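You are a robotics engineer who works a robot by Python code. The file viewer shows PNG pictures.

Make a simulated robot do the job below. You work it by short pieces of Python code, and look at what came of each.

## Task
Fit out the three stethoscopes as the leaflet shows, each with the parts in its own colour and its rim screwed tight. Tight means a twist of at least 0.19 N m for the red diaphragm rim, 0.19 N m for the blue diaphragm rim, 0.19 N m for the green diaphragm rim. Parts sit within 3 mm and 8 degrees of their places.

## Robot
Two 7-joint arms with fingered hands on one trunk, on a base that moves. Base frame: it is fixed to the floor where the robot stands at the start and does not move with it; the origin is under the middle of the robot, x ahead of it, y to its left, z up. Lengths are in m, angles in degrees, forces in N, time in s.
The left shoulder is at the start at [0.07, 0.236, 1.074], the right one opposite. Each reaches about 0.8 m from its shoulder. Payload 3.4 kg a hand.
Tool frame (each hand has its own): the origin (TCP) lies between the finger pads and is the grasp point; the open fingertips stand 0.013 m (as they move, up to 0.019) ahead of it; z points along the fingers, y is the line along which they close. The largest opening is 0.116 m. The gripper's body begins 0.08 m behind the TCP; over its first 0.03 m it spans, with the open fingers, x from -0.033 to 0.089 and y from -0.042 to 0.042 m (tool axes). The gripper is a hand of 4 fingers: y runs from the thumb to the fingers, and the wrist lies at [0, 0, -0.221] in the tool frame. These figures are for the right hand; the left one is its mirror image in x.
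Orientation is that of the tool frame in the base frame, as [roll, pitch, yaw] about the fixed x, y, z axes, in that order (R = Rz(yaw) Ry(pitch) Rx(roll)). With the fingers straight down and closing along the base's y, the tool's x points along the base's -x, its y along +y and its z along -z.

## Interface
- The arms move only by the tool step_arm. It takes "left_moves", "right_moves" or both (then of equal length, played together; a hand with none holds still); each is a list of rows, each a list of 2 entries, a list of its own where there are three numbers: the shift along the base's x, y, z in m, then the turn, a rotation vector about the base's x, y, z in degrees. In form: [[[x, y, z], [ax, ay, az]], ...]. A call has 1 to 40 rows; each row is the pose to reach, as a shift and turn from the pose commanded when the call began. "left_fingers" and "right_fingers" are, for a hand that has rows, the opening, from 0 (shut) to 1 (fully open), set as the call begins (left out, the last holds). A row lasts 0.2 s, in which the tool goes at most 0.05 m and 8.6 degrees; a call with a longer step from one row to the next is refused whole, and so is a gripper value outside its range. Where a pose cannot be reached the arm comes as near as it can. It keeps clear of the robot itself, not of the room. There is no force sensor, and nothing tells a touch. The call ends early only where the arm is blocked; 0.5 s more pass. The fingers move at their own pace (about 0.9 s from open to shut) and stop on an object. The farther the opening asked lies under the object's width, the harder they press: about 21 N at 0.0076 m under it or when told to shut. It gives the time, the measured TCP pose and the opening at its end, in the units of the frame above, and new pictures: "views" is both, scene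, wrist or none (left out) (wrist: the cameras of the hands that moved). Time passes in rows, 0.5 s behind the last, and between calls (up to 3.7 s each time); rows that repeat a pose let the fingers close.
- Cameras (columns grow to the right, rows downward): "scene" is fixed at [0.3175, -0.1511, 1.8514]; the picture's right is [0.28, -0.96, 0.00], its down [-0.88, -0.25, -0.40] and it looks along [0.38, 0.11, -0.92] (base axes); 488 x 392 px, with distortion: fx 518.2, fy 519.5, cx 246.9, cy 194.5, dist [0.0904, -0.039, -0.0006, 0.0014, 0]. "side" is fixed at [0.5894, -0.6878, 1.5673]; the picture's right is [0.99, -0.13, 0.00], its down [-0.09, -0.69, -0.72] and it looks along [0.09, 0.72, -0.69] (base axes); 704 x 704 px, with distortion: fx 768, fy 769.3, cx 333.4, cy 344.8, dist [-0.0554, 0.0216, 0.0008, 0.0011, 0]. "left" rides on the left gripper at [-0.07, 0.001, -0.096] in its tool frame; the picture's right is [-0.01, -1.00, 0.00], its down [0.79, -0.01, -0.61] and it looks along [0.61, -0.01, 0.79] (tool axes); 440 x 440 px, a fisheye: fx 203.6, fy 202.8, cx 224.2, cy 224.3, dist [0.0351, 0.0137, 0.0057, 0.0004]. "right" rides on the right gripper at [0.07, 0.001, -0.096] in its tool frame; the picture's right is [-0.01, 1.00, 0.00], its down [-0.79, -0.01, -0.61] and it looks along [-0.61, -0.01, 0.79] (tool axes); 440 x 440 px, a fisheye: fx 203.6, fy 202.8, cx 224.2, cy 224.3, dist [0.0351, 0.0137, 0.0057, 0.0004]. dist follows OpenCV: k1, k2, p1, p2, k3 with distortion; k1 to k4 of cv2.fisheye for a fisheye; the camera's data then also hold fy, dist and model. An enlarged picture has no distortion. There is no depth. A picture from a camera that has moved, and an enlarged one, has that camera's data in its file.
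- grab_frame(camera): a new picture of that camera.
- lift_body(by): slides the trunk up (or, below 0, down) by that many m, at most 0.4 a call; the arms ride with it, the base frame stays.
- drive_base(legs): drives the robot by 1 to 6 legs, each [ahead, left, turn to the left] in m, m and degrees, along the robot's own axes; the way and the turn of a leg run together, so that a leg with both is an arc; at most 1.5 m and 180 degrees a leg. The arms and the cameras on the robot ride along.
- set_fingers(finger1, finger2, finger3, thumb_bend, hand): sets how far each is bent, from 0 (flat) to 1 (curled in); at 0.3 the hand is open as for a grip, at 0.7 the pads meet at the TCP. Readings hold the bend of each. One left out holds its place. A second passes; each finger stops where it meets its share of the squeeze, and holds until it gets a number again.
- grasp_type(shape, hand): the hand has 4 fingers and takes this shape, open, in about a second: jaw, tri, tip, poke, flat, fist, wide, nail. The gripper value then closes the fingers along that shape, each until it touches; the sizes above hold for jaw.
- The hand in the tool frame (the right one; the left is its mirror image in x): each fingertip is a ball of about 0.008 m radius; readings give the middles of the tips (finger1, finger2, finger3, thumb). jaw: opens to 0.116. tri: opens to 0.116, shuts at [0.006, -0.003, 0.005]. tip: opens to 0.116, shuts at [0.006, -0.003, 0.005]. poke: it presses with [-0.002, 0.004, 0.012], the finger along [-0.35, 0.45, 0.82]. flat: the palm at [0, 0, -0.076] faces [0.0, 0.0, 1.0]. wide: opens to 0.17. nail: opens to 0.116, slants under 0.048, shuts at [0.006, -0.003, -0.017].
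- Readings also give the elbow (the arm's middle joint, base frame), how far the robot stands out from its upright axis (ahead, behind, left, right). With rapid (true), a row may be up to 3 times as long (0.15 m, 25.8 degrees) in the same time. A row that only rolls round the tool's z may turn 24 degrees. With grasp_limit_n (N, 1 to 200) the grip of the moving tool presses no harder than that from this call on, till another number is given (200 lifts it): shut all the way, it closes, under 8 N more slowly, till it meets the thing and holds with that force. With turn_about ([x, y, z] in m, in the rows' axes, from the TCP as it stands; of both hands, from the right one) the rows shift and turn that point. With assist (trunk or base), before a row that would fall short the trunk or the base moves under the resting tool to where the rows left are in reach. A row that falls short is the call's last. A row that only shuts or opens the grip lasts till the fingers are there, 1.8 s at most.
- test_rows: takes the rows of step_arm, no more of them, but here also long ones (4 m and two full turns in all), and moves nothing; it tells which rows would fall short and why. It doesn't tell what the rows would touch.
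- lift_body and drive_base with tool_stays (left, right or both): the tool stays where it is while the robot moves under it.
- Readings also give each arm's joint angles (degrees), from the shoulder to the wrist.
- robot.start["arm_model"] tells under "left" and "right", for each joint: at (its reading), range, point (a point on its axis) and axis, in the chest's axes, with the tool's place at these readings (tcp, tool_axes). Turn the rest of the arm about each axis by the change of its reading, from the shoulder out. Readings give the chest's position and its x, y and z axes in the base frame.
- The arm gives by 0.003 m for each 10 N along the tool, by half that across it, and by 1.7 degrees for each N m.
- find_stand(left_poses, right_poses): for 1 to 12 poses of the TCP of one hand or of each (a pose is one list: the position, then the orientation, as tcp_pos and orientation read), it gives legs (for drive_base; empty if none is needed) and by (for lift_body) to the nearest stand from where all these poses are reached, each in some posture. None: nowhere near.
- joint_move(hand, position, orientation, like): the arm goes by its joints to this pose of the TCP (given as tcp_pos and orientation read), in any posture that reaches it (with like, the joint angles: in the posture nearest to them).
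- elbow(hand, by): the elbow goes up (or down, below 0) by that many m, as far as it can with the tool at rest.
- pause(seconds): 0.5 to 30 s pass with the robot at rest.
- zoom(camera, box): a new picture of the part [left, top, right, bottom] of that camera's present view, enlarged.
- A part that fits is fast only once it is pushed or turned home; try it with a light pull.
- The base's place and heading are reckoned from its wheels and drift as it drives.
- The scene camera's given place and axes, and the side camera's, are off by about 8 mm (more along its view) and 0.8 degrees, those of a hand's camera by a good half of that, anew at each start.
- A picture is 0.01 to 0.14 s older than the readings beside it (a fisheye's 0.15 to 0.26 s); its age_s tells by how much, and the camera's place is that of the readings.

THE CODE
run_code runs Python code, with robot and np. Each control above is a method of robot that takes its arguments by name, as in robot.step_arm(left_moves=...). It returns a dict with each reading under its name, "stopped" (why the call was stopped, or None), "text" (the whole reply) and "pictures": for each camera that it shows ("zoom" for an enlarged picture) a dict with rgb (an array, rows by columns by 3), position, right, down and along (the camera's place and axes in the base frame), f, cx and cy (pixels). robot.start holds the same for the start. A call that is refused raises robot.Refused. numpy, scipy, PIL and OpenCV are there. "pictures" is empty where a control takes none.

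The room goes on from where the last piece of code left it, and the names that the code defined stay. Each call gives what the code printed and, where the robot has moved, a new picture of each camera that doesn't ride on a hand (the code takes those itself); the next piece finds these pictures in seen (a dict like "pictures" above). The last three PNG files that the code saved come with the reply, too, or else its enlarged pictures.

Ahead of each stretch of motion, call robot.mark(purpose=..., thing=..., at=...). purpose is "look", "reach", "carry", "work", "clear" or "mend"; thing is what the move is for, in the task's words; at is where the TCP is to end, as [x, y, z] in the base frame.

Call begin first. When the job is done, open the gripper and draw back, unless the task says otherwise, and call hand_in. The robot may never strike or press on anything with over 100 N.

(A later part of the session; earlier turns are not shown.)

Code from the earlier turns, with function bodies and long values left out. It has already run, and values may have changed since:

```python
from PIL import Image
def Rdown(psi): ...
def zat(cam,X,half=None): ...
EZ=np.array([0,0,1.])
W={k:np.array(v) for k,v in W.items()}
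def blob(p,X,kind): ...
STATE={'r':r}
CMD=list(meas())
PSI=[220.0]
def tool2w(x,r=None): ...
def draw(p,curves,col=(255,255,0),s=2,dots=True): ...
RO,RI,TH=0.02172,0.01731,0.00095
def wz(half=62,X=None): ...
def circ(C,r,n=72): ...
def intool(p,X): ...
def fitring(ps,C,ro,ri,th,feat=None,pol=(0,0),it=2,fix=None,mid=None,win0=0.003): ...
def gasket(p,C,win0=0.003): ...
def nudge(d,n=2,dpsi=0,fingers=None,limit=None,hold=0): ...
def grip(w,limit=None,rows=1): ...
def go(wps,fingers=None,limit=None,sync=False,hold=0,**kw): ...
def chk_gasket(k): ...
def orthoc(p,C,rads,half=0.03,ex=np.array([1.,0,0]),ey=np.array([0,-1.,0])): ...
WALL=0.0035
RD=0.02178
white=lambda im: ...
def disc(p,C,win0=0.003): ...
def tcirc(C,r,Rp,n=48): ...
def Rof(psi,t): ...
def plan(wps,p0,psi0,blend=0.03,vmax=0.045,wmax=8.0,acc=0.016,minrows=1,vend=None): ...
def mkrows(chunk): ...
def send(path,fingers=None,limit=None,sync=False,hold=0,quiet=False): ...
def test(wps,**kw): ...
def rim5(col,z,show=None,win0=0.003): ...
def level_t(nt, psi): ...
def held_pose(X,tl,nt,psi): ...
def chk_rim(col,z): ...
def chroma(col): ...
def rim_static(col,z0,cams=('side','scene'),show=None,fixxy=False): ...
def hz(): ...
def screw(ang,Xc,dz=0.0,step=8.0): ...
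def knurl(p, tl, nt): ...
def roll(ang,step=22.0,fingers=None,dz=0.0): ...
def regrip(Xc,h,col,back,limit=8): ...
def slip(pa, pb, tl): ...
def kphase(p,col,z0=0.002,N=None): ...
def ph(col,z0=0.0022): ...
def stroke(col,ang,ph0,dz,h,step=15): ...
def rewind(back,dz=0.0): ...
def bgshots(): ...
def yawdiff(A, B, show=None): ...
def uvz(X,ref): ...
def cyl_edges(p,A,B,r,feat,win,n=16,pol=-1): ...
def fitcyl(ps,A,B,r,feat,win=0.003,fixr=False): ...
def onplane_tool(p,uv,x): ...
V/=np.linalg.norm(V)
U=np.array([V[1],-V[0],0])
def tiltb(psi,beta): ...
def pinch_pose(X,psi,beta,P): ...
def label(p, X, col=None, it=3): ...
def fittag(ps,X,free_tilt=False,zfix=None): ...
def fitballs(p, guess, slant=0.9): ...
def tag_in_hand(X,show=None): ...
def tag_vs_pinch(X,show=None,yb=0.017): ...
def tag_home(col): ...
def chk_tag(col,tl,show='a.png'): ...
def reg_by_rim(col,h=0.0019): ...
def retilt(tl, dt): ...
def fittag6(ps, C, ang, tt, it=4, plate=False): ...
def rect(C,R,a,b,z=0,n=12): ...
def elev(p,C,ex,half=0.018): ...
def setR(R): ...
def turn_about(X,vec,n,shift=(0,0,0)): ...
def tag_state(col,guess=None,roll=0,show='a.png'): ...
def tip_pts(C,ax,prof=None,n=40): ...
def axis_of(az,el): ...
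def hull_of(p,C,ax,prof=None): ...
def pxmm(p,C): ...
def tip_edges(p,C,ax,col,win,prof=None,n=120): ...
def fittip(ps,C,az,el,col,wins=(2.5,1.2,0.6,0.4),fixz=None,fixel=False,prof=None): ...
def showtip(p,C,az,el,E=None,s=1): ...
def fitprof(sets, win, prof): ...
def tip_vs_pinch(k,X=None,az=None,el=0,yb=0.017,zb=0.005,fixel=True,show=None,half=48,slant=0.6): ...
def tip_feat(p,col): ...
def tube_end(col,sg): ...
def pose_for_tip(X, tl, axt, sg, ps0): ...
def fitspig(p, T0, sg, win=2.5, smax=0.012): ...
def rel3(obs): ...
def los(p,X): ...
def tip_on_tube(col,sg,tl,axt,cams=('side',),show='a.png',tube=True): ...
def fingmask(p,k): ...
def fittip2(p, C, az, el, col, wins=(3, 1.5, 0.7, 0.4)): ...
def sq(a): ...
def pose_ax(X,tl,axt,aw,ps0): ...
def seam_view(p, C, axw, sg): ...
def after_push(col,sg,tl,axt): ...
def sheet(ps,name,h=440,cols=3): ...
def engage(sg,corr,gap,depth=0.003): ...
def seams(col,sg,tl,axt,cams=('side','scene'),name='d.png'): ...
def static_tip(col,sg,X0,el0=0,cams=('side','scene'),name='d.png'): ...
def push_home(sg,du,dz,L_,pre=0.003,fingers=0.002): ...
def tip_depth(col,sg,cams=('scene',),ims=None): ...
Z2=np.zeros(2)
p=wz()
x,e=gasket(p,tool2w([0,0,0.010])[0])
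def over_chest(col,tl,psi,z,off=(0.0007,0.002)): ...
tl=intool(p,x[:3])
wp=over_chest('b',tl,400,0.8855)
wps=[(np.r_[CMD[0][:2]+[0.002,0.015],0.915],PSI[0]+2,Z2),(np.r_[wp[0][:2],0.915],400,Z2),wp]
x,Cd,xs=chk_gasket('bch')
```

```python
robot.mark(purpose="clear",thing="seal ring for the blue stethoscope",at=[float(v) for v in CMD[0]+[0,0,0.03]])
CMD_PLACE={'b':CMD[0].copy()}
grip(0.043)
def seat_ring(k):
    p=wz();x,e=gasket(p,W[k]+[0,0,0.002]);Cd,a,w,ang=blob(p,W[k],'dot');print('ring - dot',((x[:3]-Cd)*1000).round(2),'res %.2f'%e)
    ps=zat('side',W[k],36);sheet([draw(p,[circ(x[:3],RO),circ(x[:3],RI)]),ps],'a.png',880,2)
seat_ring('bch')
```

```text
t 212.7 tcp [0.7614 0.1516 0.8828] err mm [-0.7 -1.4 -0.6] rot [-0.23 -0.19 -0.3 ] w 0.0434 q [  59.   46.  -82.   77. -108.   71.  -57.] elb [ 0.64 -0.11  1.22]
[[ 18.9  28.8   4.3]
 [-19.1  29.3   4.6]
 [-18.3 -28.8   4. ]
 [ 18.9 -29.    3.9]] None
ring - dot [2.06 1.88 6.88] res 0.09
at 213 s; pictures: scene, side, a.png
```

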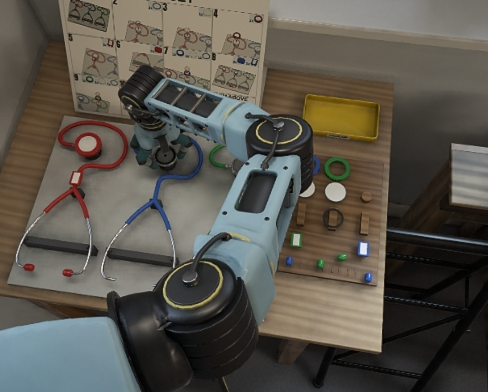

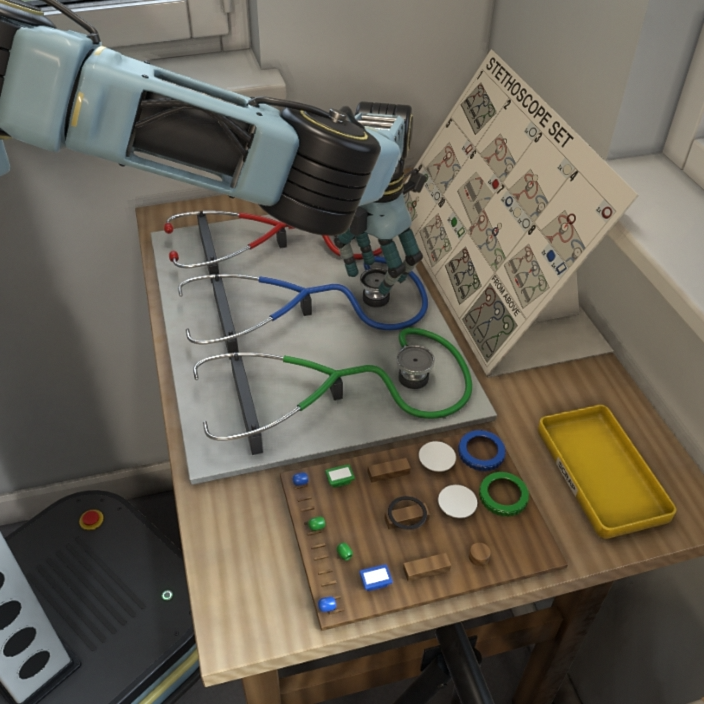

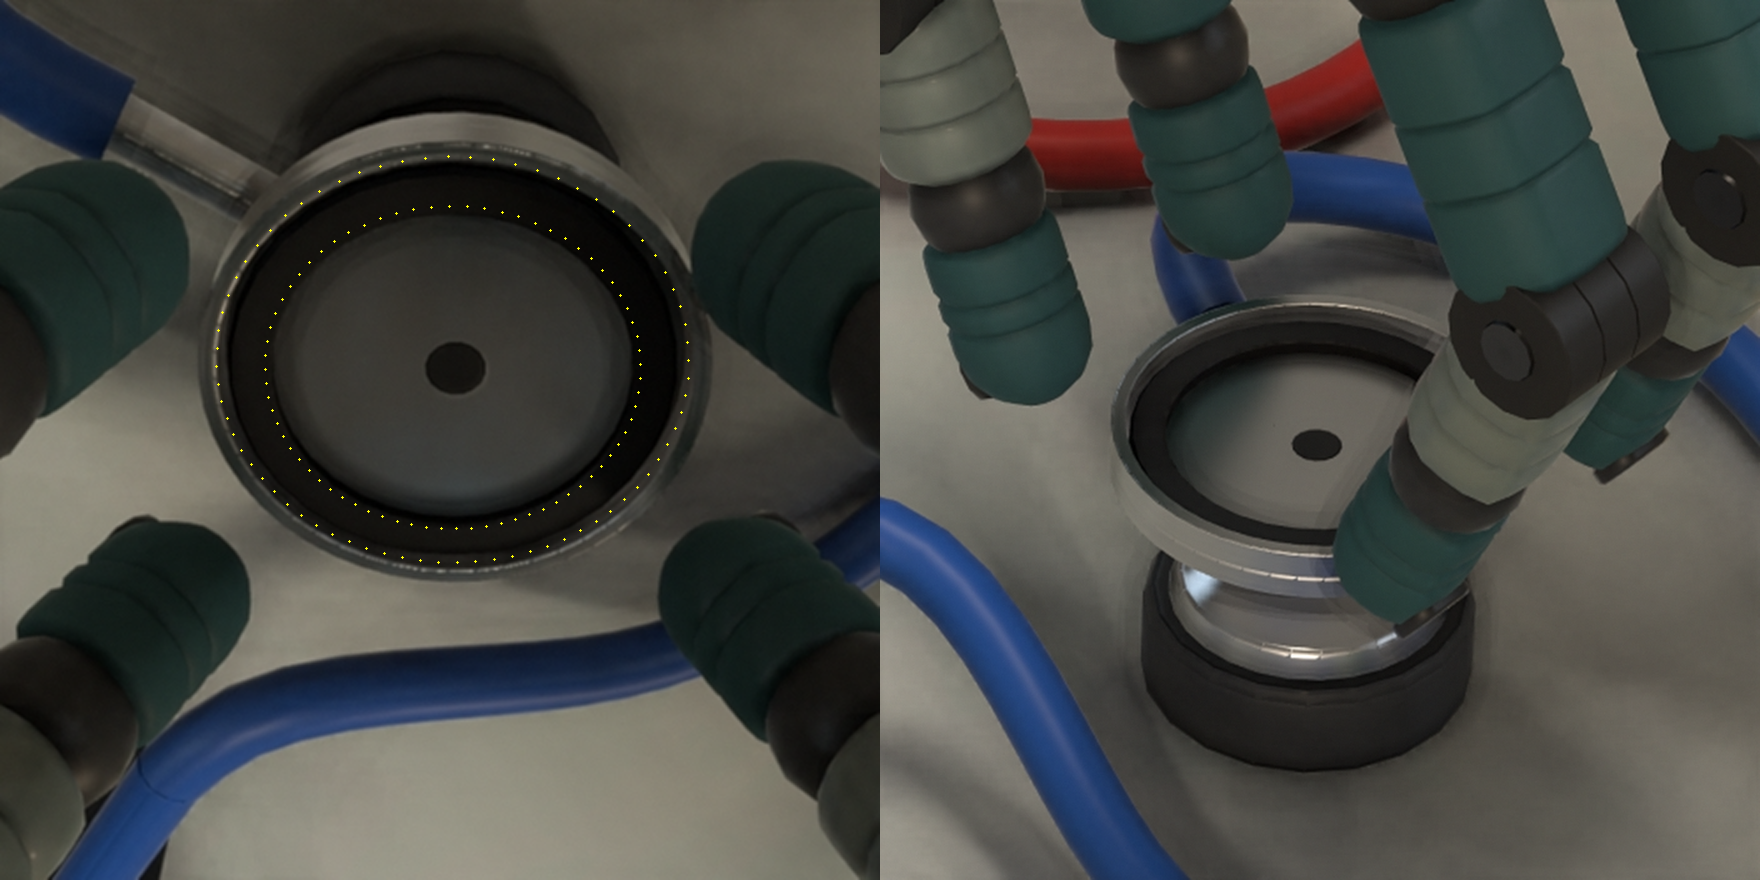

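```python
wg=(W['disc1']+[0.0006,0.0028,0.0073],367.3,Z2)
robot.mark(purpose="reach",thing="diaphragm for the blue stethoscope",at=[float(v) for v in wg[0]])
wps=[(np.r_[CMD[0][:2]+[0,-0.004],0.915],PSI[0],Z2),(np.r_[wg[0][:2],0.912],367.3,Z2),wg]
if test(wps,vend=0.008):
    go(wps,vend=0.008)
    p=wz();x,e=disc(p,W['disc1']);print('disc in tool',intool(p,x[:3])*1000,e)
    sheet([draw(p,[circ(x[:3],RD)]),zat('side',W['bch'],36),zat('scene',W['bch'],24)],'a.png',660,3)
```

```text
12 every row is in reach
t 215.6 tcp [ 0.7832 -0.1491  0.8477] err mm [-0.5  0.3 -0.6] rot [-0.03  0.2  -0.1 ] w 0.0436 q [ 42.  84. -84.  85. -92.  47. -56.] elb [ 0.59 -0.27  1.28]
disc in tool [-0.5996  3.0559  9.2362] 0.0292423774447273
at 216 s; pictures: scene, side, a.png
```

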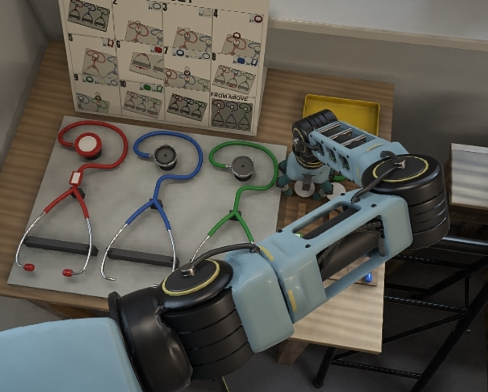

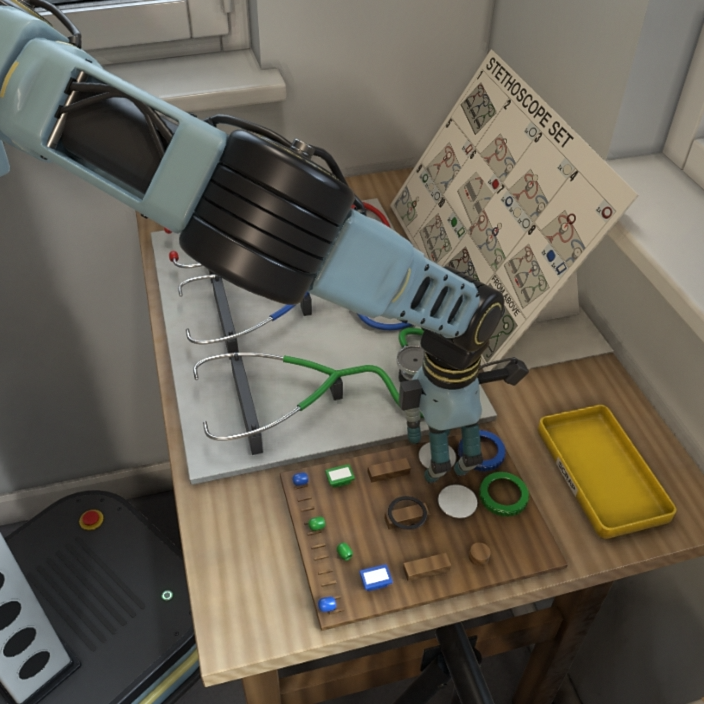

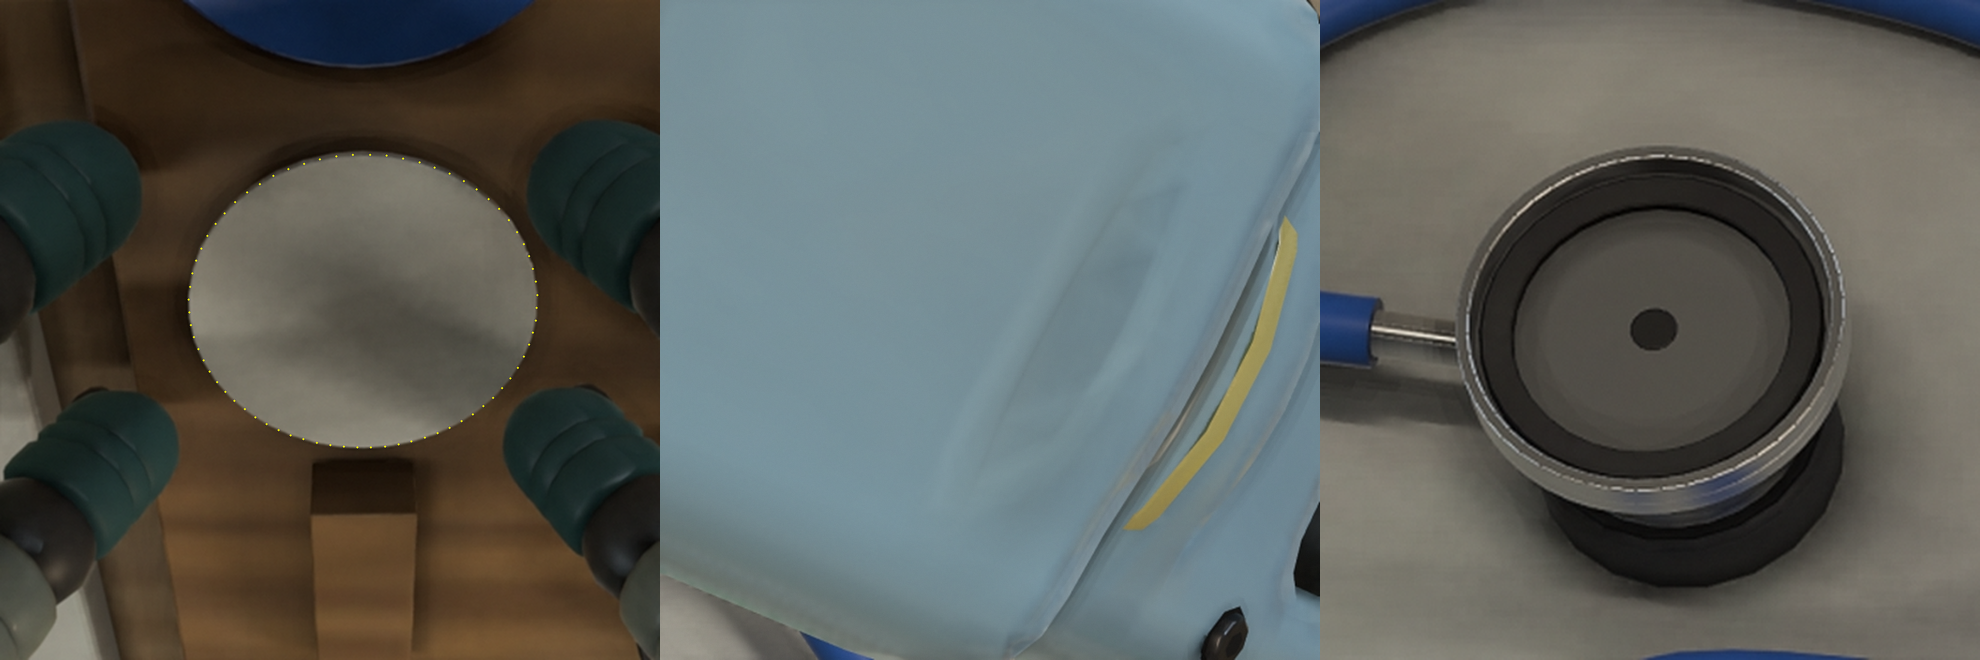

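```python
nudge(-V*0.0028-EZ*0.0022-U*0.0002,2)
p=wz();x,e=disc(p,W['disc1']);tl=intool(p,x[:3]);print('disc in tool',tl*1000,e)
if abs(tl[1])<0.0018 and 0.004<tl[2]<0.0082:
    grip(0,5)
    robot.mark(purpose="carry",thing="diaphragm for the blue stethoscope",at=[float(v) for v in W['bch']+[0,0,0.017]])
    nudge(EZ*0.014,2)
    p=wz();x,e=disc(p,tool2w([0,0,0.010])[0]);print('disc in tool',intool(p,x[:3])*1000,e,np.array(STATE['r']['right_fingertips'])*1000)
Image.fromarray(draw(p,[circ(x[:3],RD)])).save('a.png')
```

```text
t 216.3 tcp [ 0.782  -0.1521  0.844 ] err mm [-1.9  0.1 -2.1] rot [-0.01  0.1   0.  ] w 0.0436 q [ 41.  84. -85.  85. -91.  46. -56.] elb [ 0.6  -0.27  1.28]
disc in tool [1.4067 1.2162 3.7733] 0.02656600479107243
at 216 s; pictures: scene, side, a.png
```

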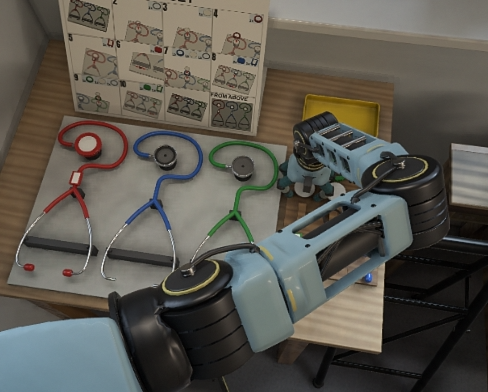

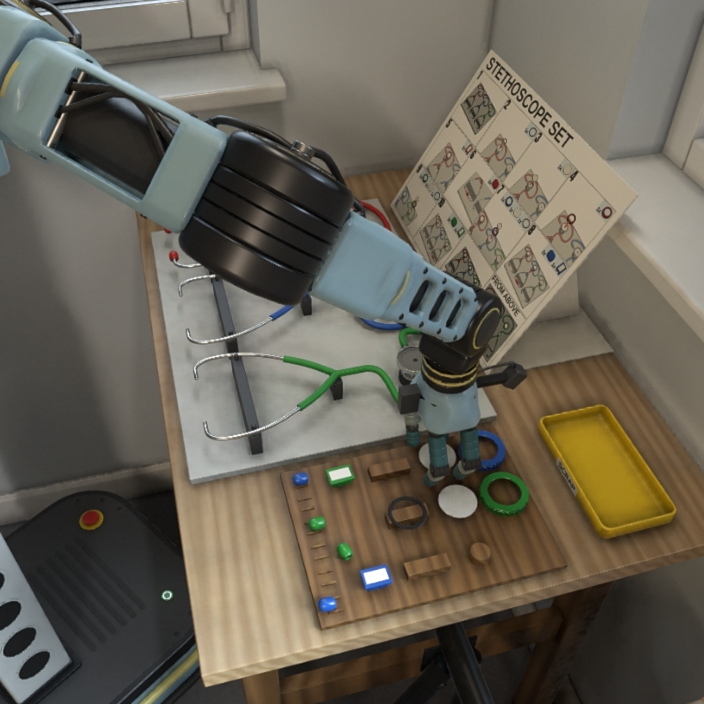

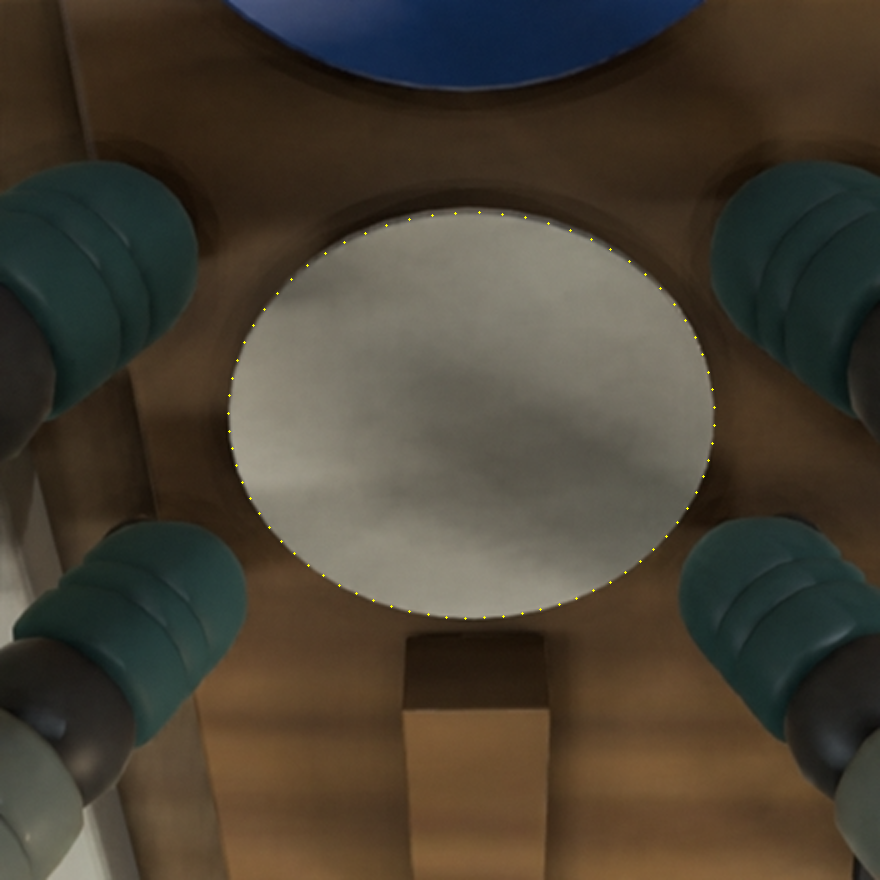

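```python
_plan=plan
def plan(*a,**k):
    P_=_plan(*a,**k)
    if len(P_)>1 and np.linalg.norm(P_[-1][0]-P_[-2][0])>0.002:
        f=0.12;P_.insert(-1,tuple(P_[-1][j]*(1-f)+P_[-2][j]*f for j in range(3)))
    return P_
nudge(-V*0.0008+EZ*0.003+U*0.0008,2)
p=wz();x,e=disc(p,W['disc1']);tl=intool(p,x[:3]);print('disc in tool',tl*1000,e,p.get('age_s'))
if abs(tl[1])<0.0018 and 0.005<tl[2]<0.0085:
    grip(0,5)
    robot.mark(purpose="carry",thing="diaphragm for the blue stethoscope",at=[float(v) for v in W['bch']+[0,0,0.017]])
    nudge(EZ*0.014,2)
    p=wz();x,e=disc(p,tool2w([0,0,0.010])[0]);print('disc in tool',intool(p,x[:3])*1000,e,np.array(STATE['r']['right_fingertips'])*1000)
Image.fromarray(draw(p,[circ(x[:3],RD)])).save('a.png')
```

```text
t 217.2 tcp [ 0.7846 -0.1533  0.8463] err mm [-0.2 -0.4 -2.8] rot [-0.03  0.2   0.  ] w 0.0436 q [ 41.  85. -84.  85. -91.  47. -57.] elb [ 0.59 -0.27  1.28]
disc in tool [ 0.1753 -0.7084  6.0043] 0.026015927406192102 0.208
t 218.7 tcp [ 0.7848 -0.1528  0.8488] err mm [ 0.   0.1 -0.3] rot [-0.11  0.09 -0.1 ] w 0.0242 q [ 41.  85. -84.  85. -91.  47. -57.] elb [ 0.6  -0.27  1.28]
[[ 19.1  19.6   4.5]
 [-19.   17.5   4.3]
 [-18.4 -18.1   4.2]
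 [ 19.5 -19.7   4.1]] None
t 219.6 tcp [ 0.7837 -0.1538  0.8621] err mm [-1.1 -0.9 -1. ] rot [-0.01  0.1   0.  ] w 0.0201 q [ 42.  87. -84.  88. -91.  48. -56.] elb [ 0.59 -0.28  1.29]
disc in tool [ 1.9293 -0.362   9.5353] 0.10916747959047171 [[ 18.5  14.3   2.7]
 [-19.1  12.9   2.9]
 [-18.9 -14.9   3.1]
 [ 18.1 -15.9   4. ]]
at 220 s; pictures: scene, side, a.png
```

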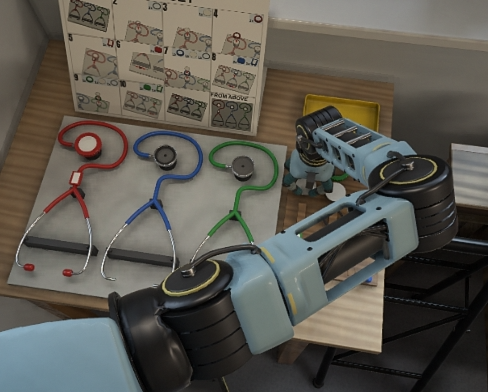

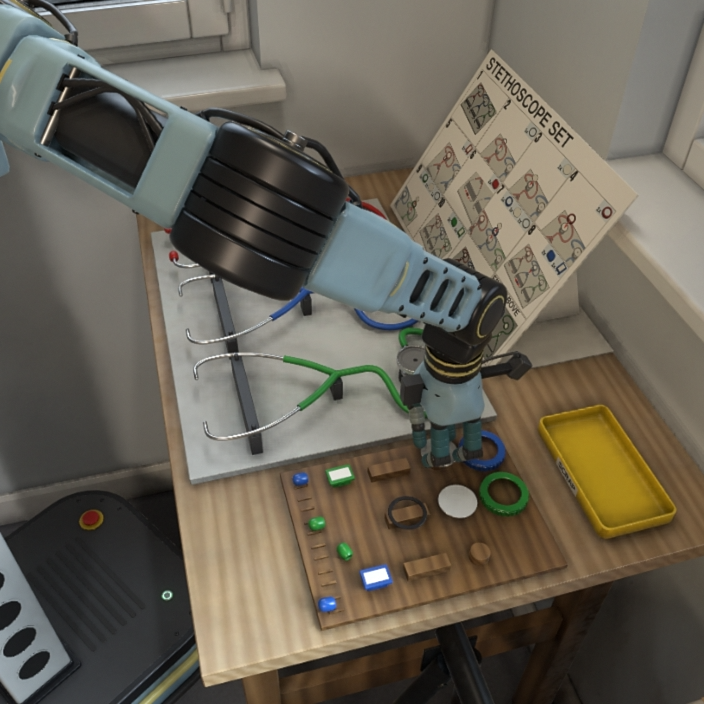

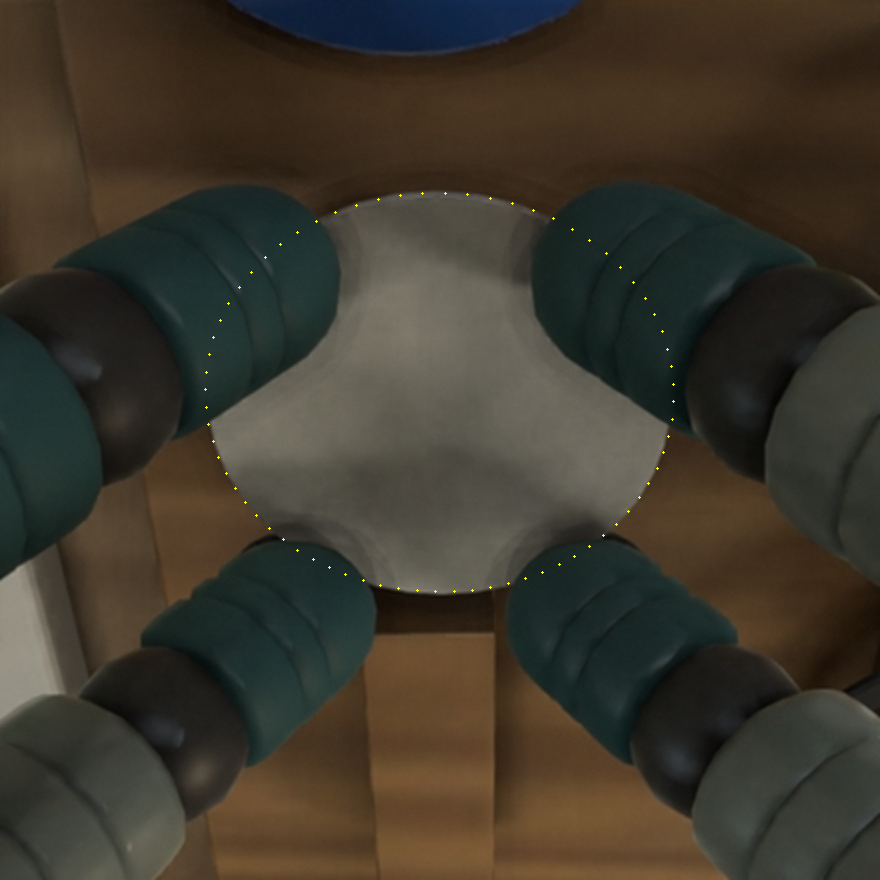

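```python
Xc=CMD_PLACE['b']+Rdown(400)@np.array([0.00075,0.0011,0]);print(Xc-W['bch'])
X=Xc-Rdown(400)@np.array([0.001,-0.0005,0]);X[2]=0.8855;wp=(X,400,Z2)
wps=[(np.r_[CMD[0][:2]+[-0.002,0.015],0.915],PSI[0]+2,Z2),(np.r_[wp[0][:2],0.915],400,Z2),wp]
def chk_disc2(k):
    p=wz();x,e=disc(p,tool2w([0,0,0.0105])[0],0.002);print('disc in tool',intool(p,x[:3])*1000,e)
    qs=[zat('side',W[k],36),zat('scene',W[k],24)];C=x[:3].copy();C[2]=W[k][2]+0.0065
    xs,e=fitring(qs,np.r_[W[k][:2],C[2]],RD,None,0.0002,white,(-1,1),3,fix={3:0.0002,4:RD},win0=0.002);print('static: disc - dot',((xs[:3]-W[k])*1000).round(2),'res %.2f'%e)
    sheet([draw(p,[circ(x[:3],RD)])]+[draw(q,[circ(xs[:3],RD,48)],s=2) for q in qs],'a.png',660,3)
    sheet([orthoc(qs[0],W[k]+[0,0,WALL],(0.02275,0.0244)),orthoc(qs[1],W[k]+[0,0,WALL],(0.02275,0.0244)),orthoc(p,x[:3]+[0,0,0.0035-(xs[2]-W[k][2])],(0.02275,0.0244))],'b.png',660,3)
    return x,xs
if test(wps,vend=0.006):
    go(wps,vend=0.006)
    x,xs=chk_disc2('bch')
```

```text
[0.001  0.0014 0.0179]
14 every row is in reach
t 222.8 tcp [0.7616 0.1505 0.8841] err mm [-1.3 -1.1 -1.4] rot [-0.28  0.02 -0.1 ] w 0.0202 q [  57.   46.  -80.   76. -109.   72.  -58.] elb [ 0.65 -0.11  1.21]
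disc in tool [ 2.181  -0.224   9.5349] 0.10431507397396023
static: disc - dot [ 0.11 -0.36  7.31] res 0.09
at 223 s; pictures: scene, side, a.png, b.png
```

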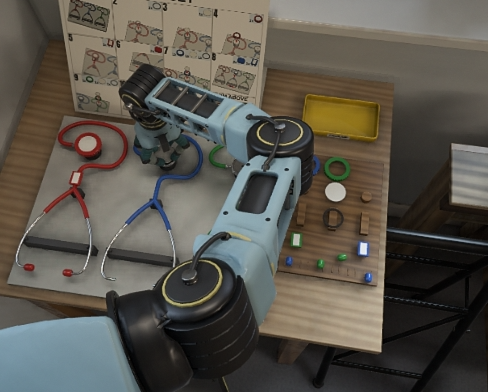

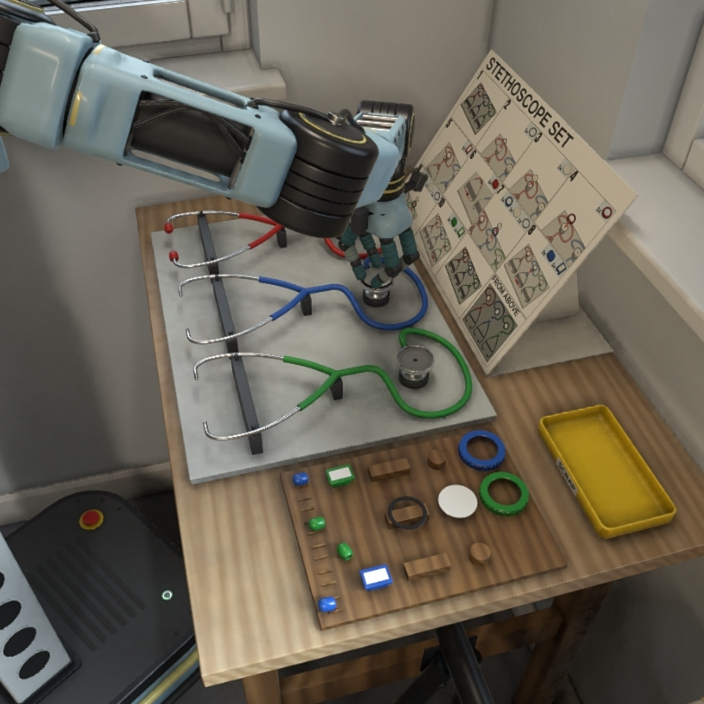

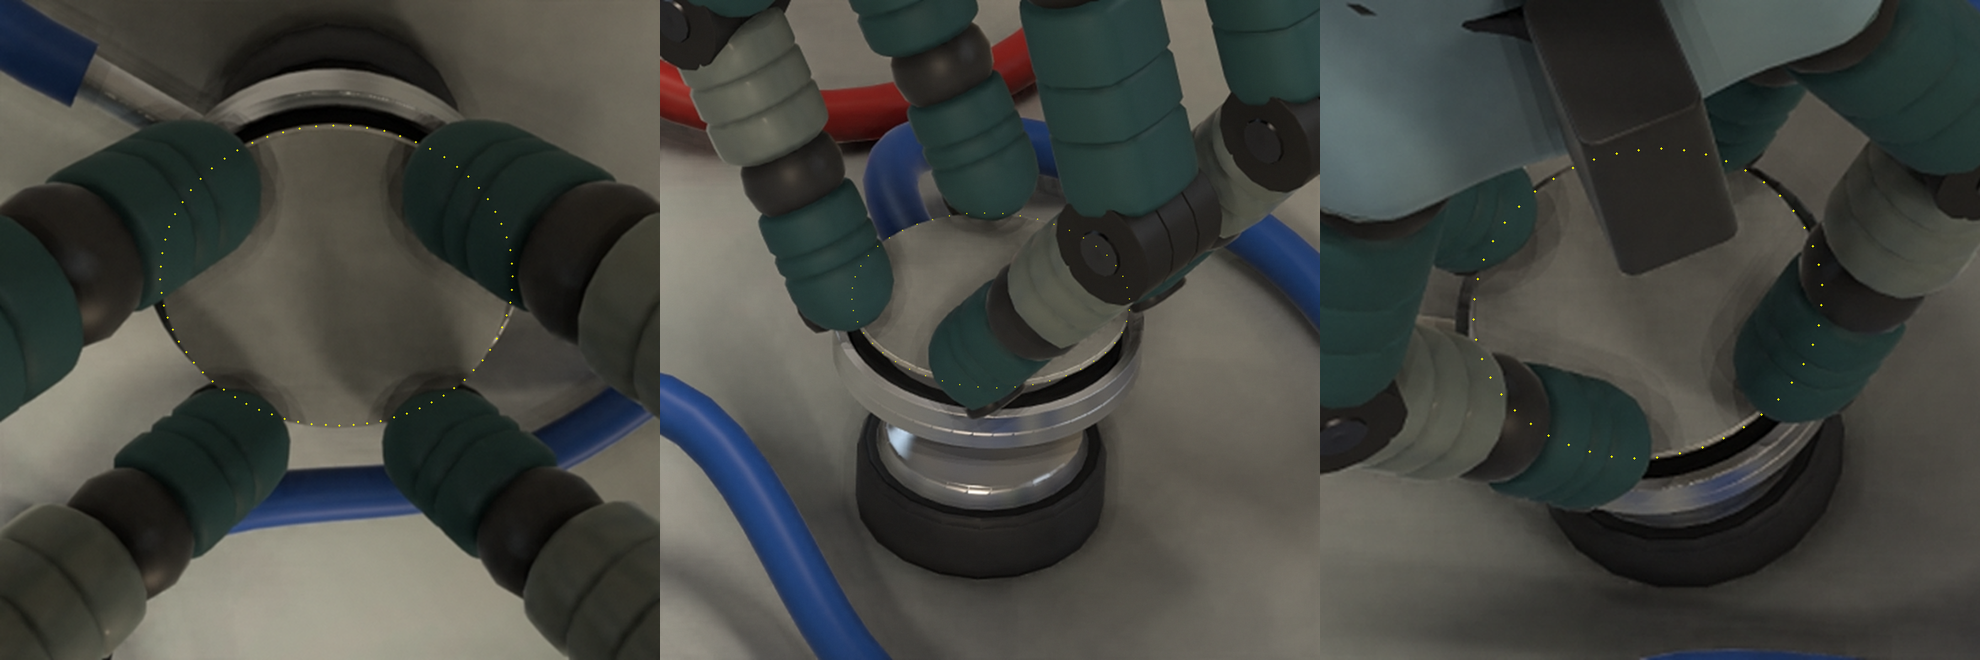

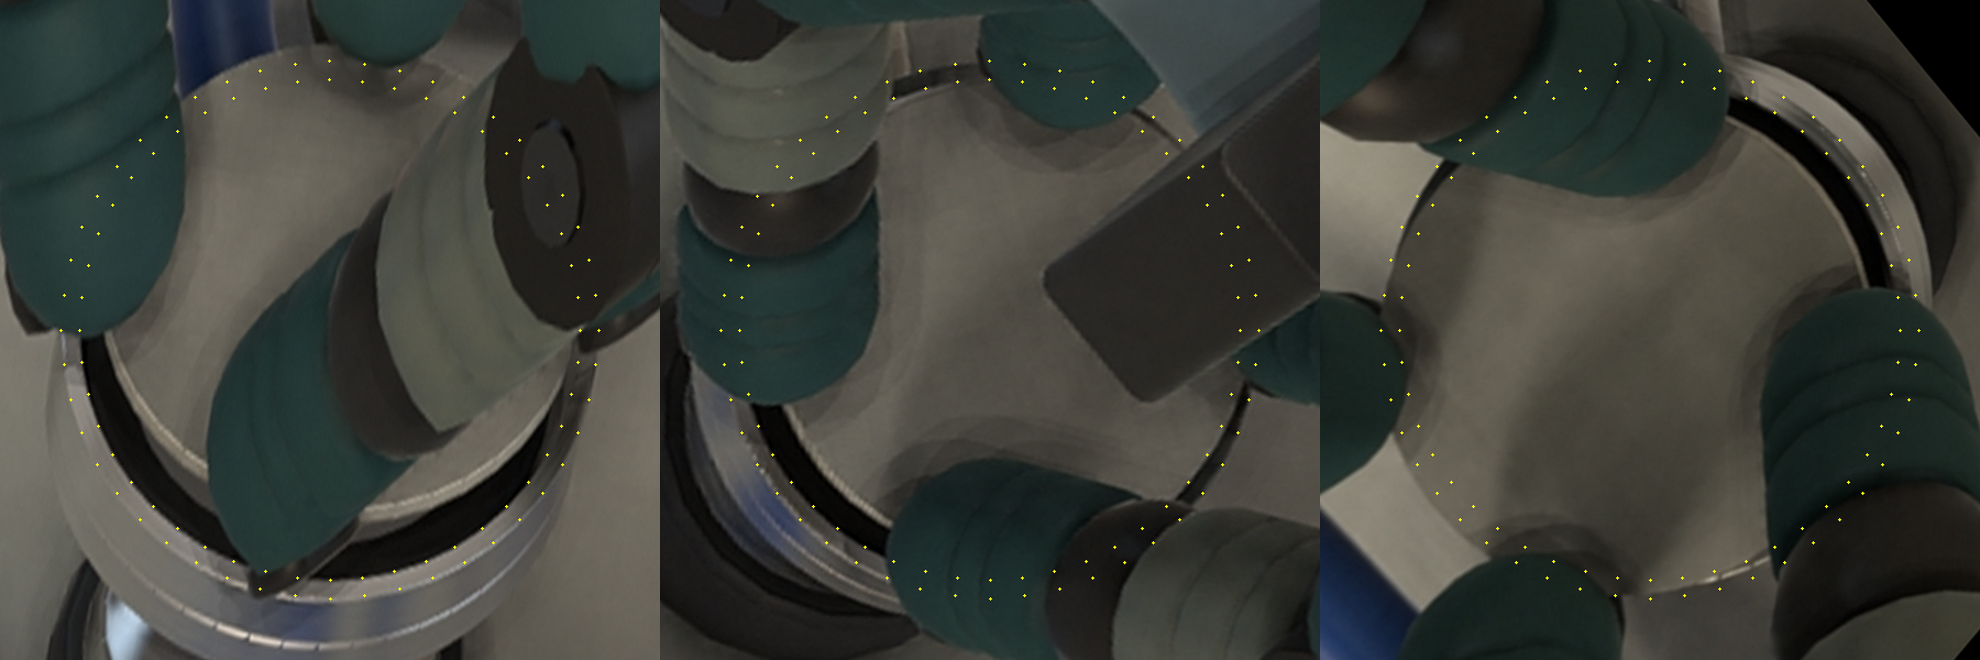

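```python
nudge([0,0.0004,-0.0023],2)
x,xs=chk_disc2('bch')
def seat_disc(k):
    qs=[zat('side',W[k],36),zat('scene',W[k],24)]
    xs,e=fitring(qs,W[k]+[0,0,0.0035],RD,None,0.0002,white,(-1,1),3,fix={3:0.0002,4:RD},win0=0.0015);print('static: disc - dot',((xs[:3]-W[k])*1000).round(2),'res %.2f'%e)
    sheet([wz()]+qs,'c.png',660,3)
if np.hypot(*(xs[:2]-W['bch'][:2]))<0.0006:
    robot.mark(purpose="clear",thing="diaphragm for the blue stethoscope",at=[float(v) for v in CMD[0]+[0,0,0.03]])
    grip(0.046);seat_disc('bch')
```

```text
t 223.5 tcp [0.7614 0.1506 0.8831] err mm [-1.5 -1.4 -0.1] rot [-0.22 -0.05 -0.1 ] w 0.0202 q [  57.   46.  -80.   77. -110.   72.  -58.] elb [ 0.64 -0.11  1.21]
disc in tool [3.8802 0.7279 6.148 ] 0.1510173746781185
static: disc - dot [-0.93  0.11  5.57] res 0.07
at 224 s; pictures: scene, side, a.png, b.png
```

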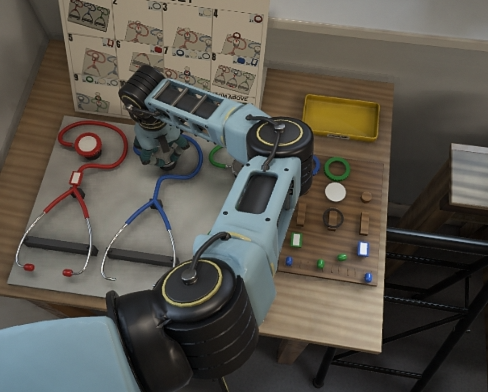

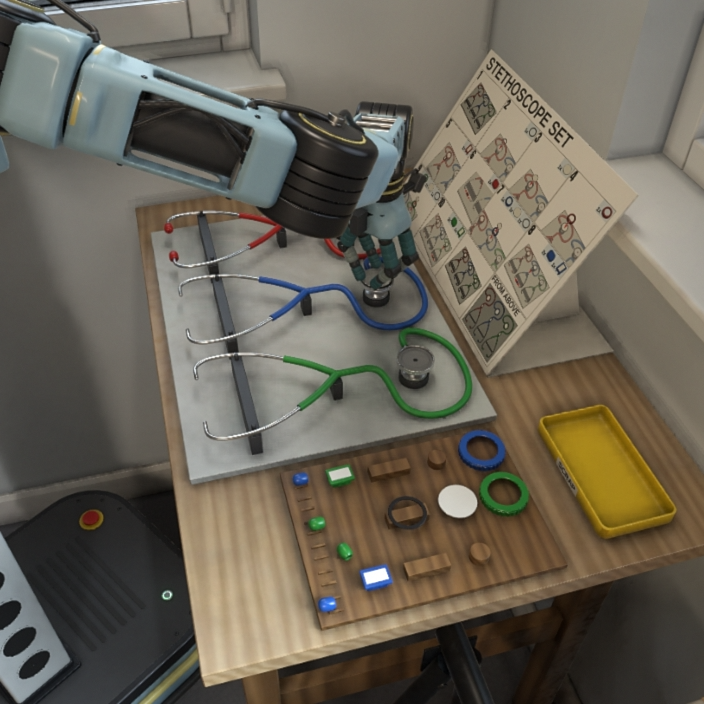

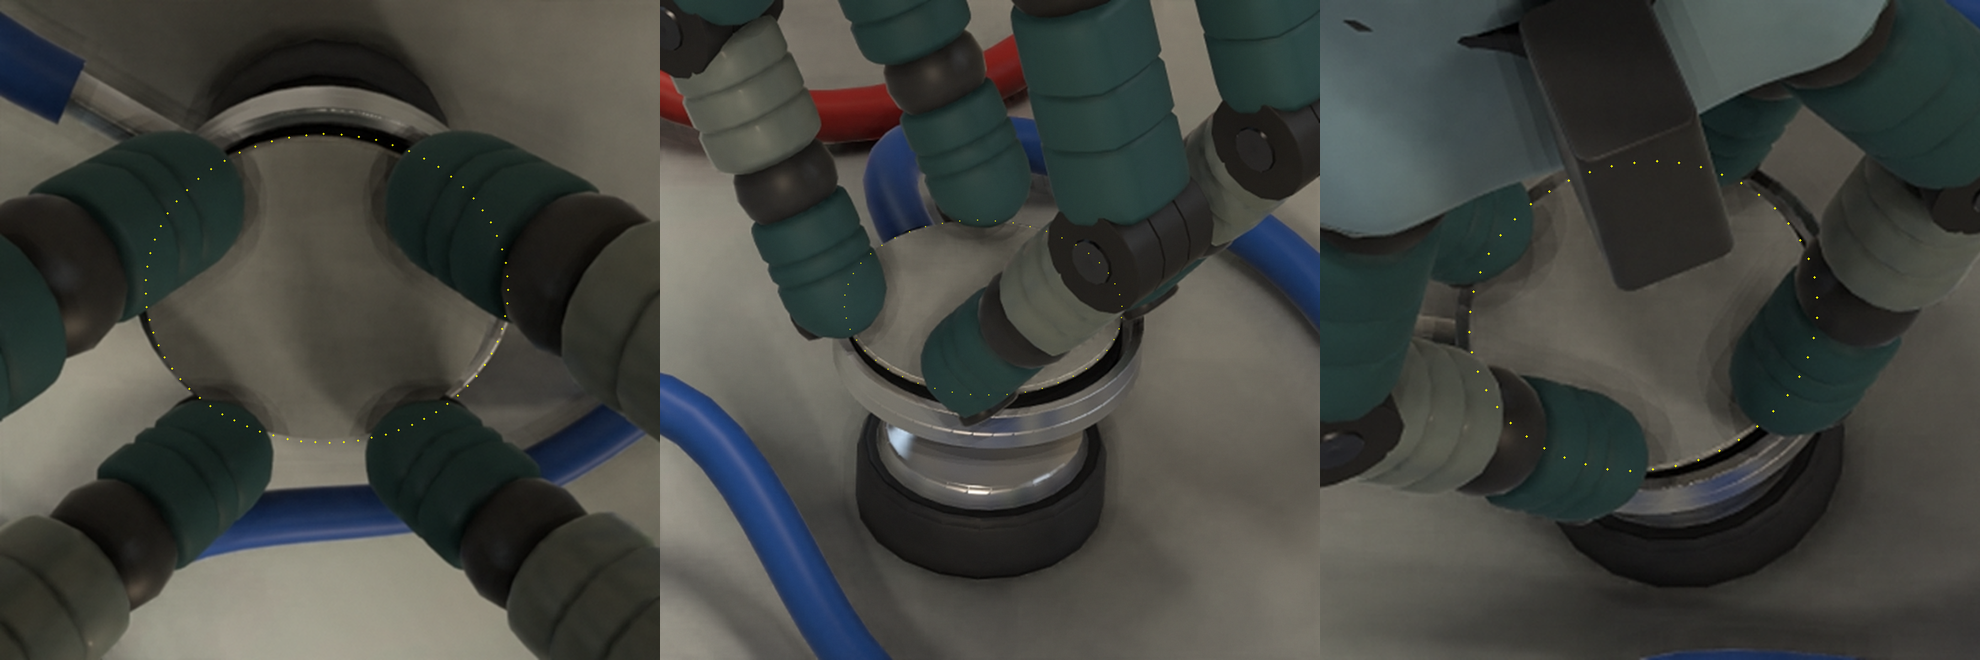

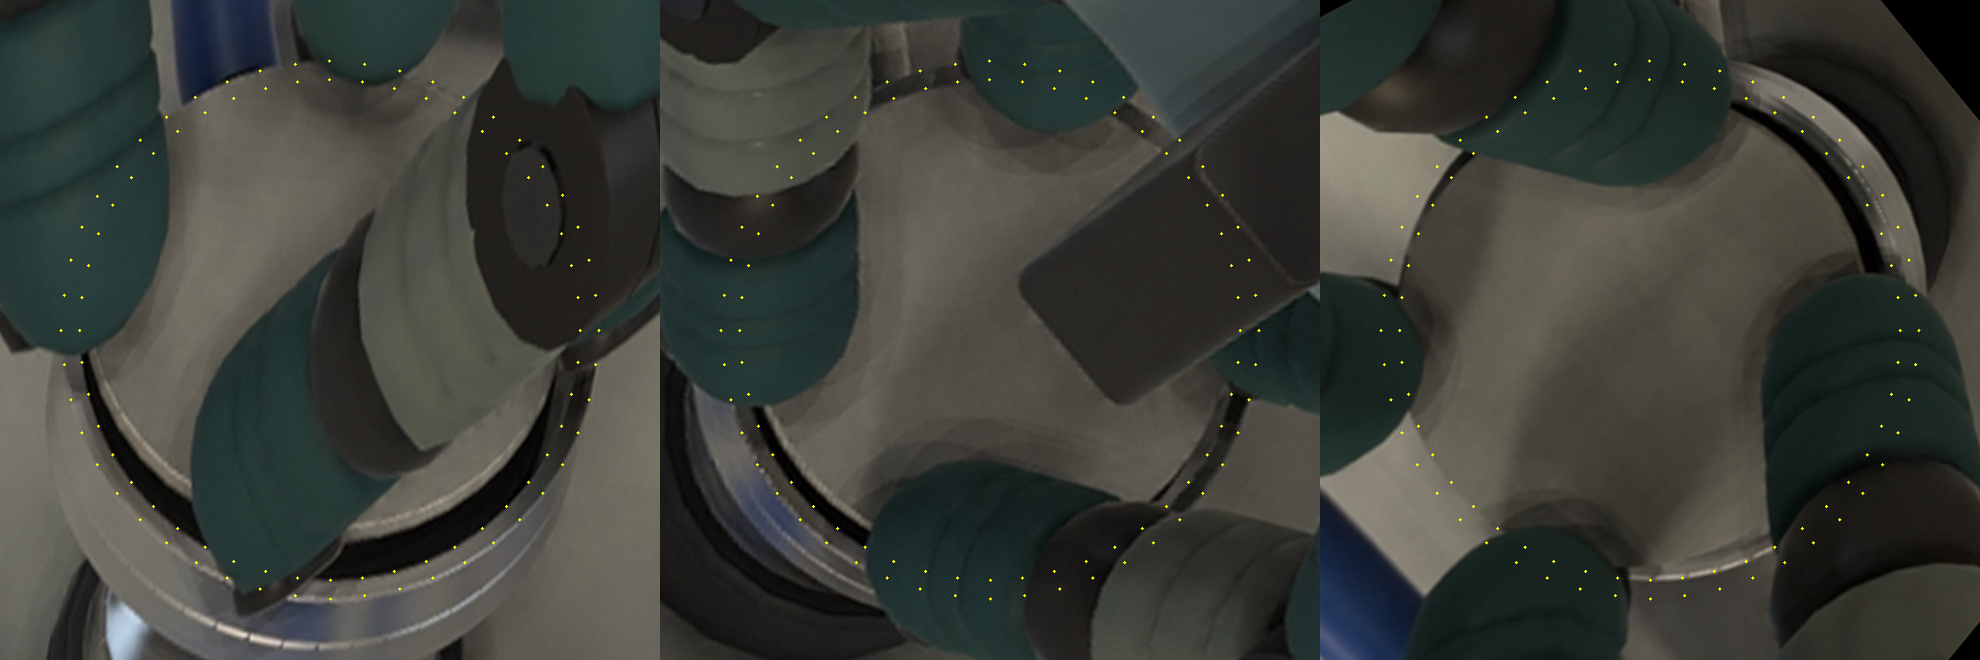

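```python
nudge([0.001,-0.0001,0.0004],1,hold=0)
x,xs=chk_disc2('bch')
if np.hypot(*(xs[:2]-W['bch'][:2]))<0.0006:
    robot.mark(purpose="clear",thing="diaphragm for the blue stethoscope",at=[float(v) for v in CMD[0]+[0,0,0.03]])
    grip(0.046);seat_disc('bch')
```

```text
t 224.1 tcp [0.762  0.1506 0.8826] err mm [-1.9 -1.3 -1. ] rot [-0.22 -0.05 -0.1 ] w 0.0202 q [  57.   46.  -80.   76. -109.   72.  -58.] elb [ 0.64 -0.11  1.21]
disc in tool [3.2333 0.3184 7.266 ] 0.1589296995384834
static: disc - dot [-0.09 -0.66  5.83] res 0.10
at 224 s; pictures: scene, side, a.png, b.png
```

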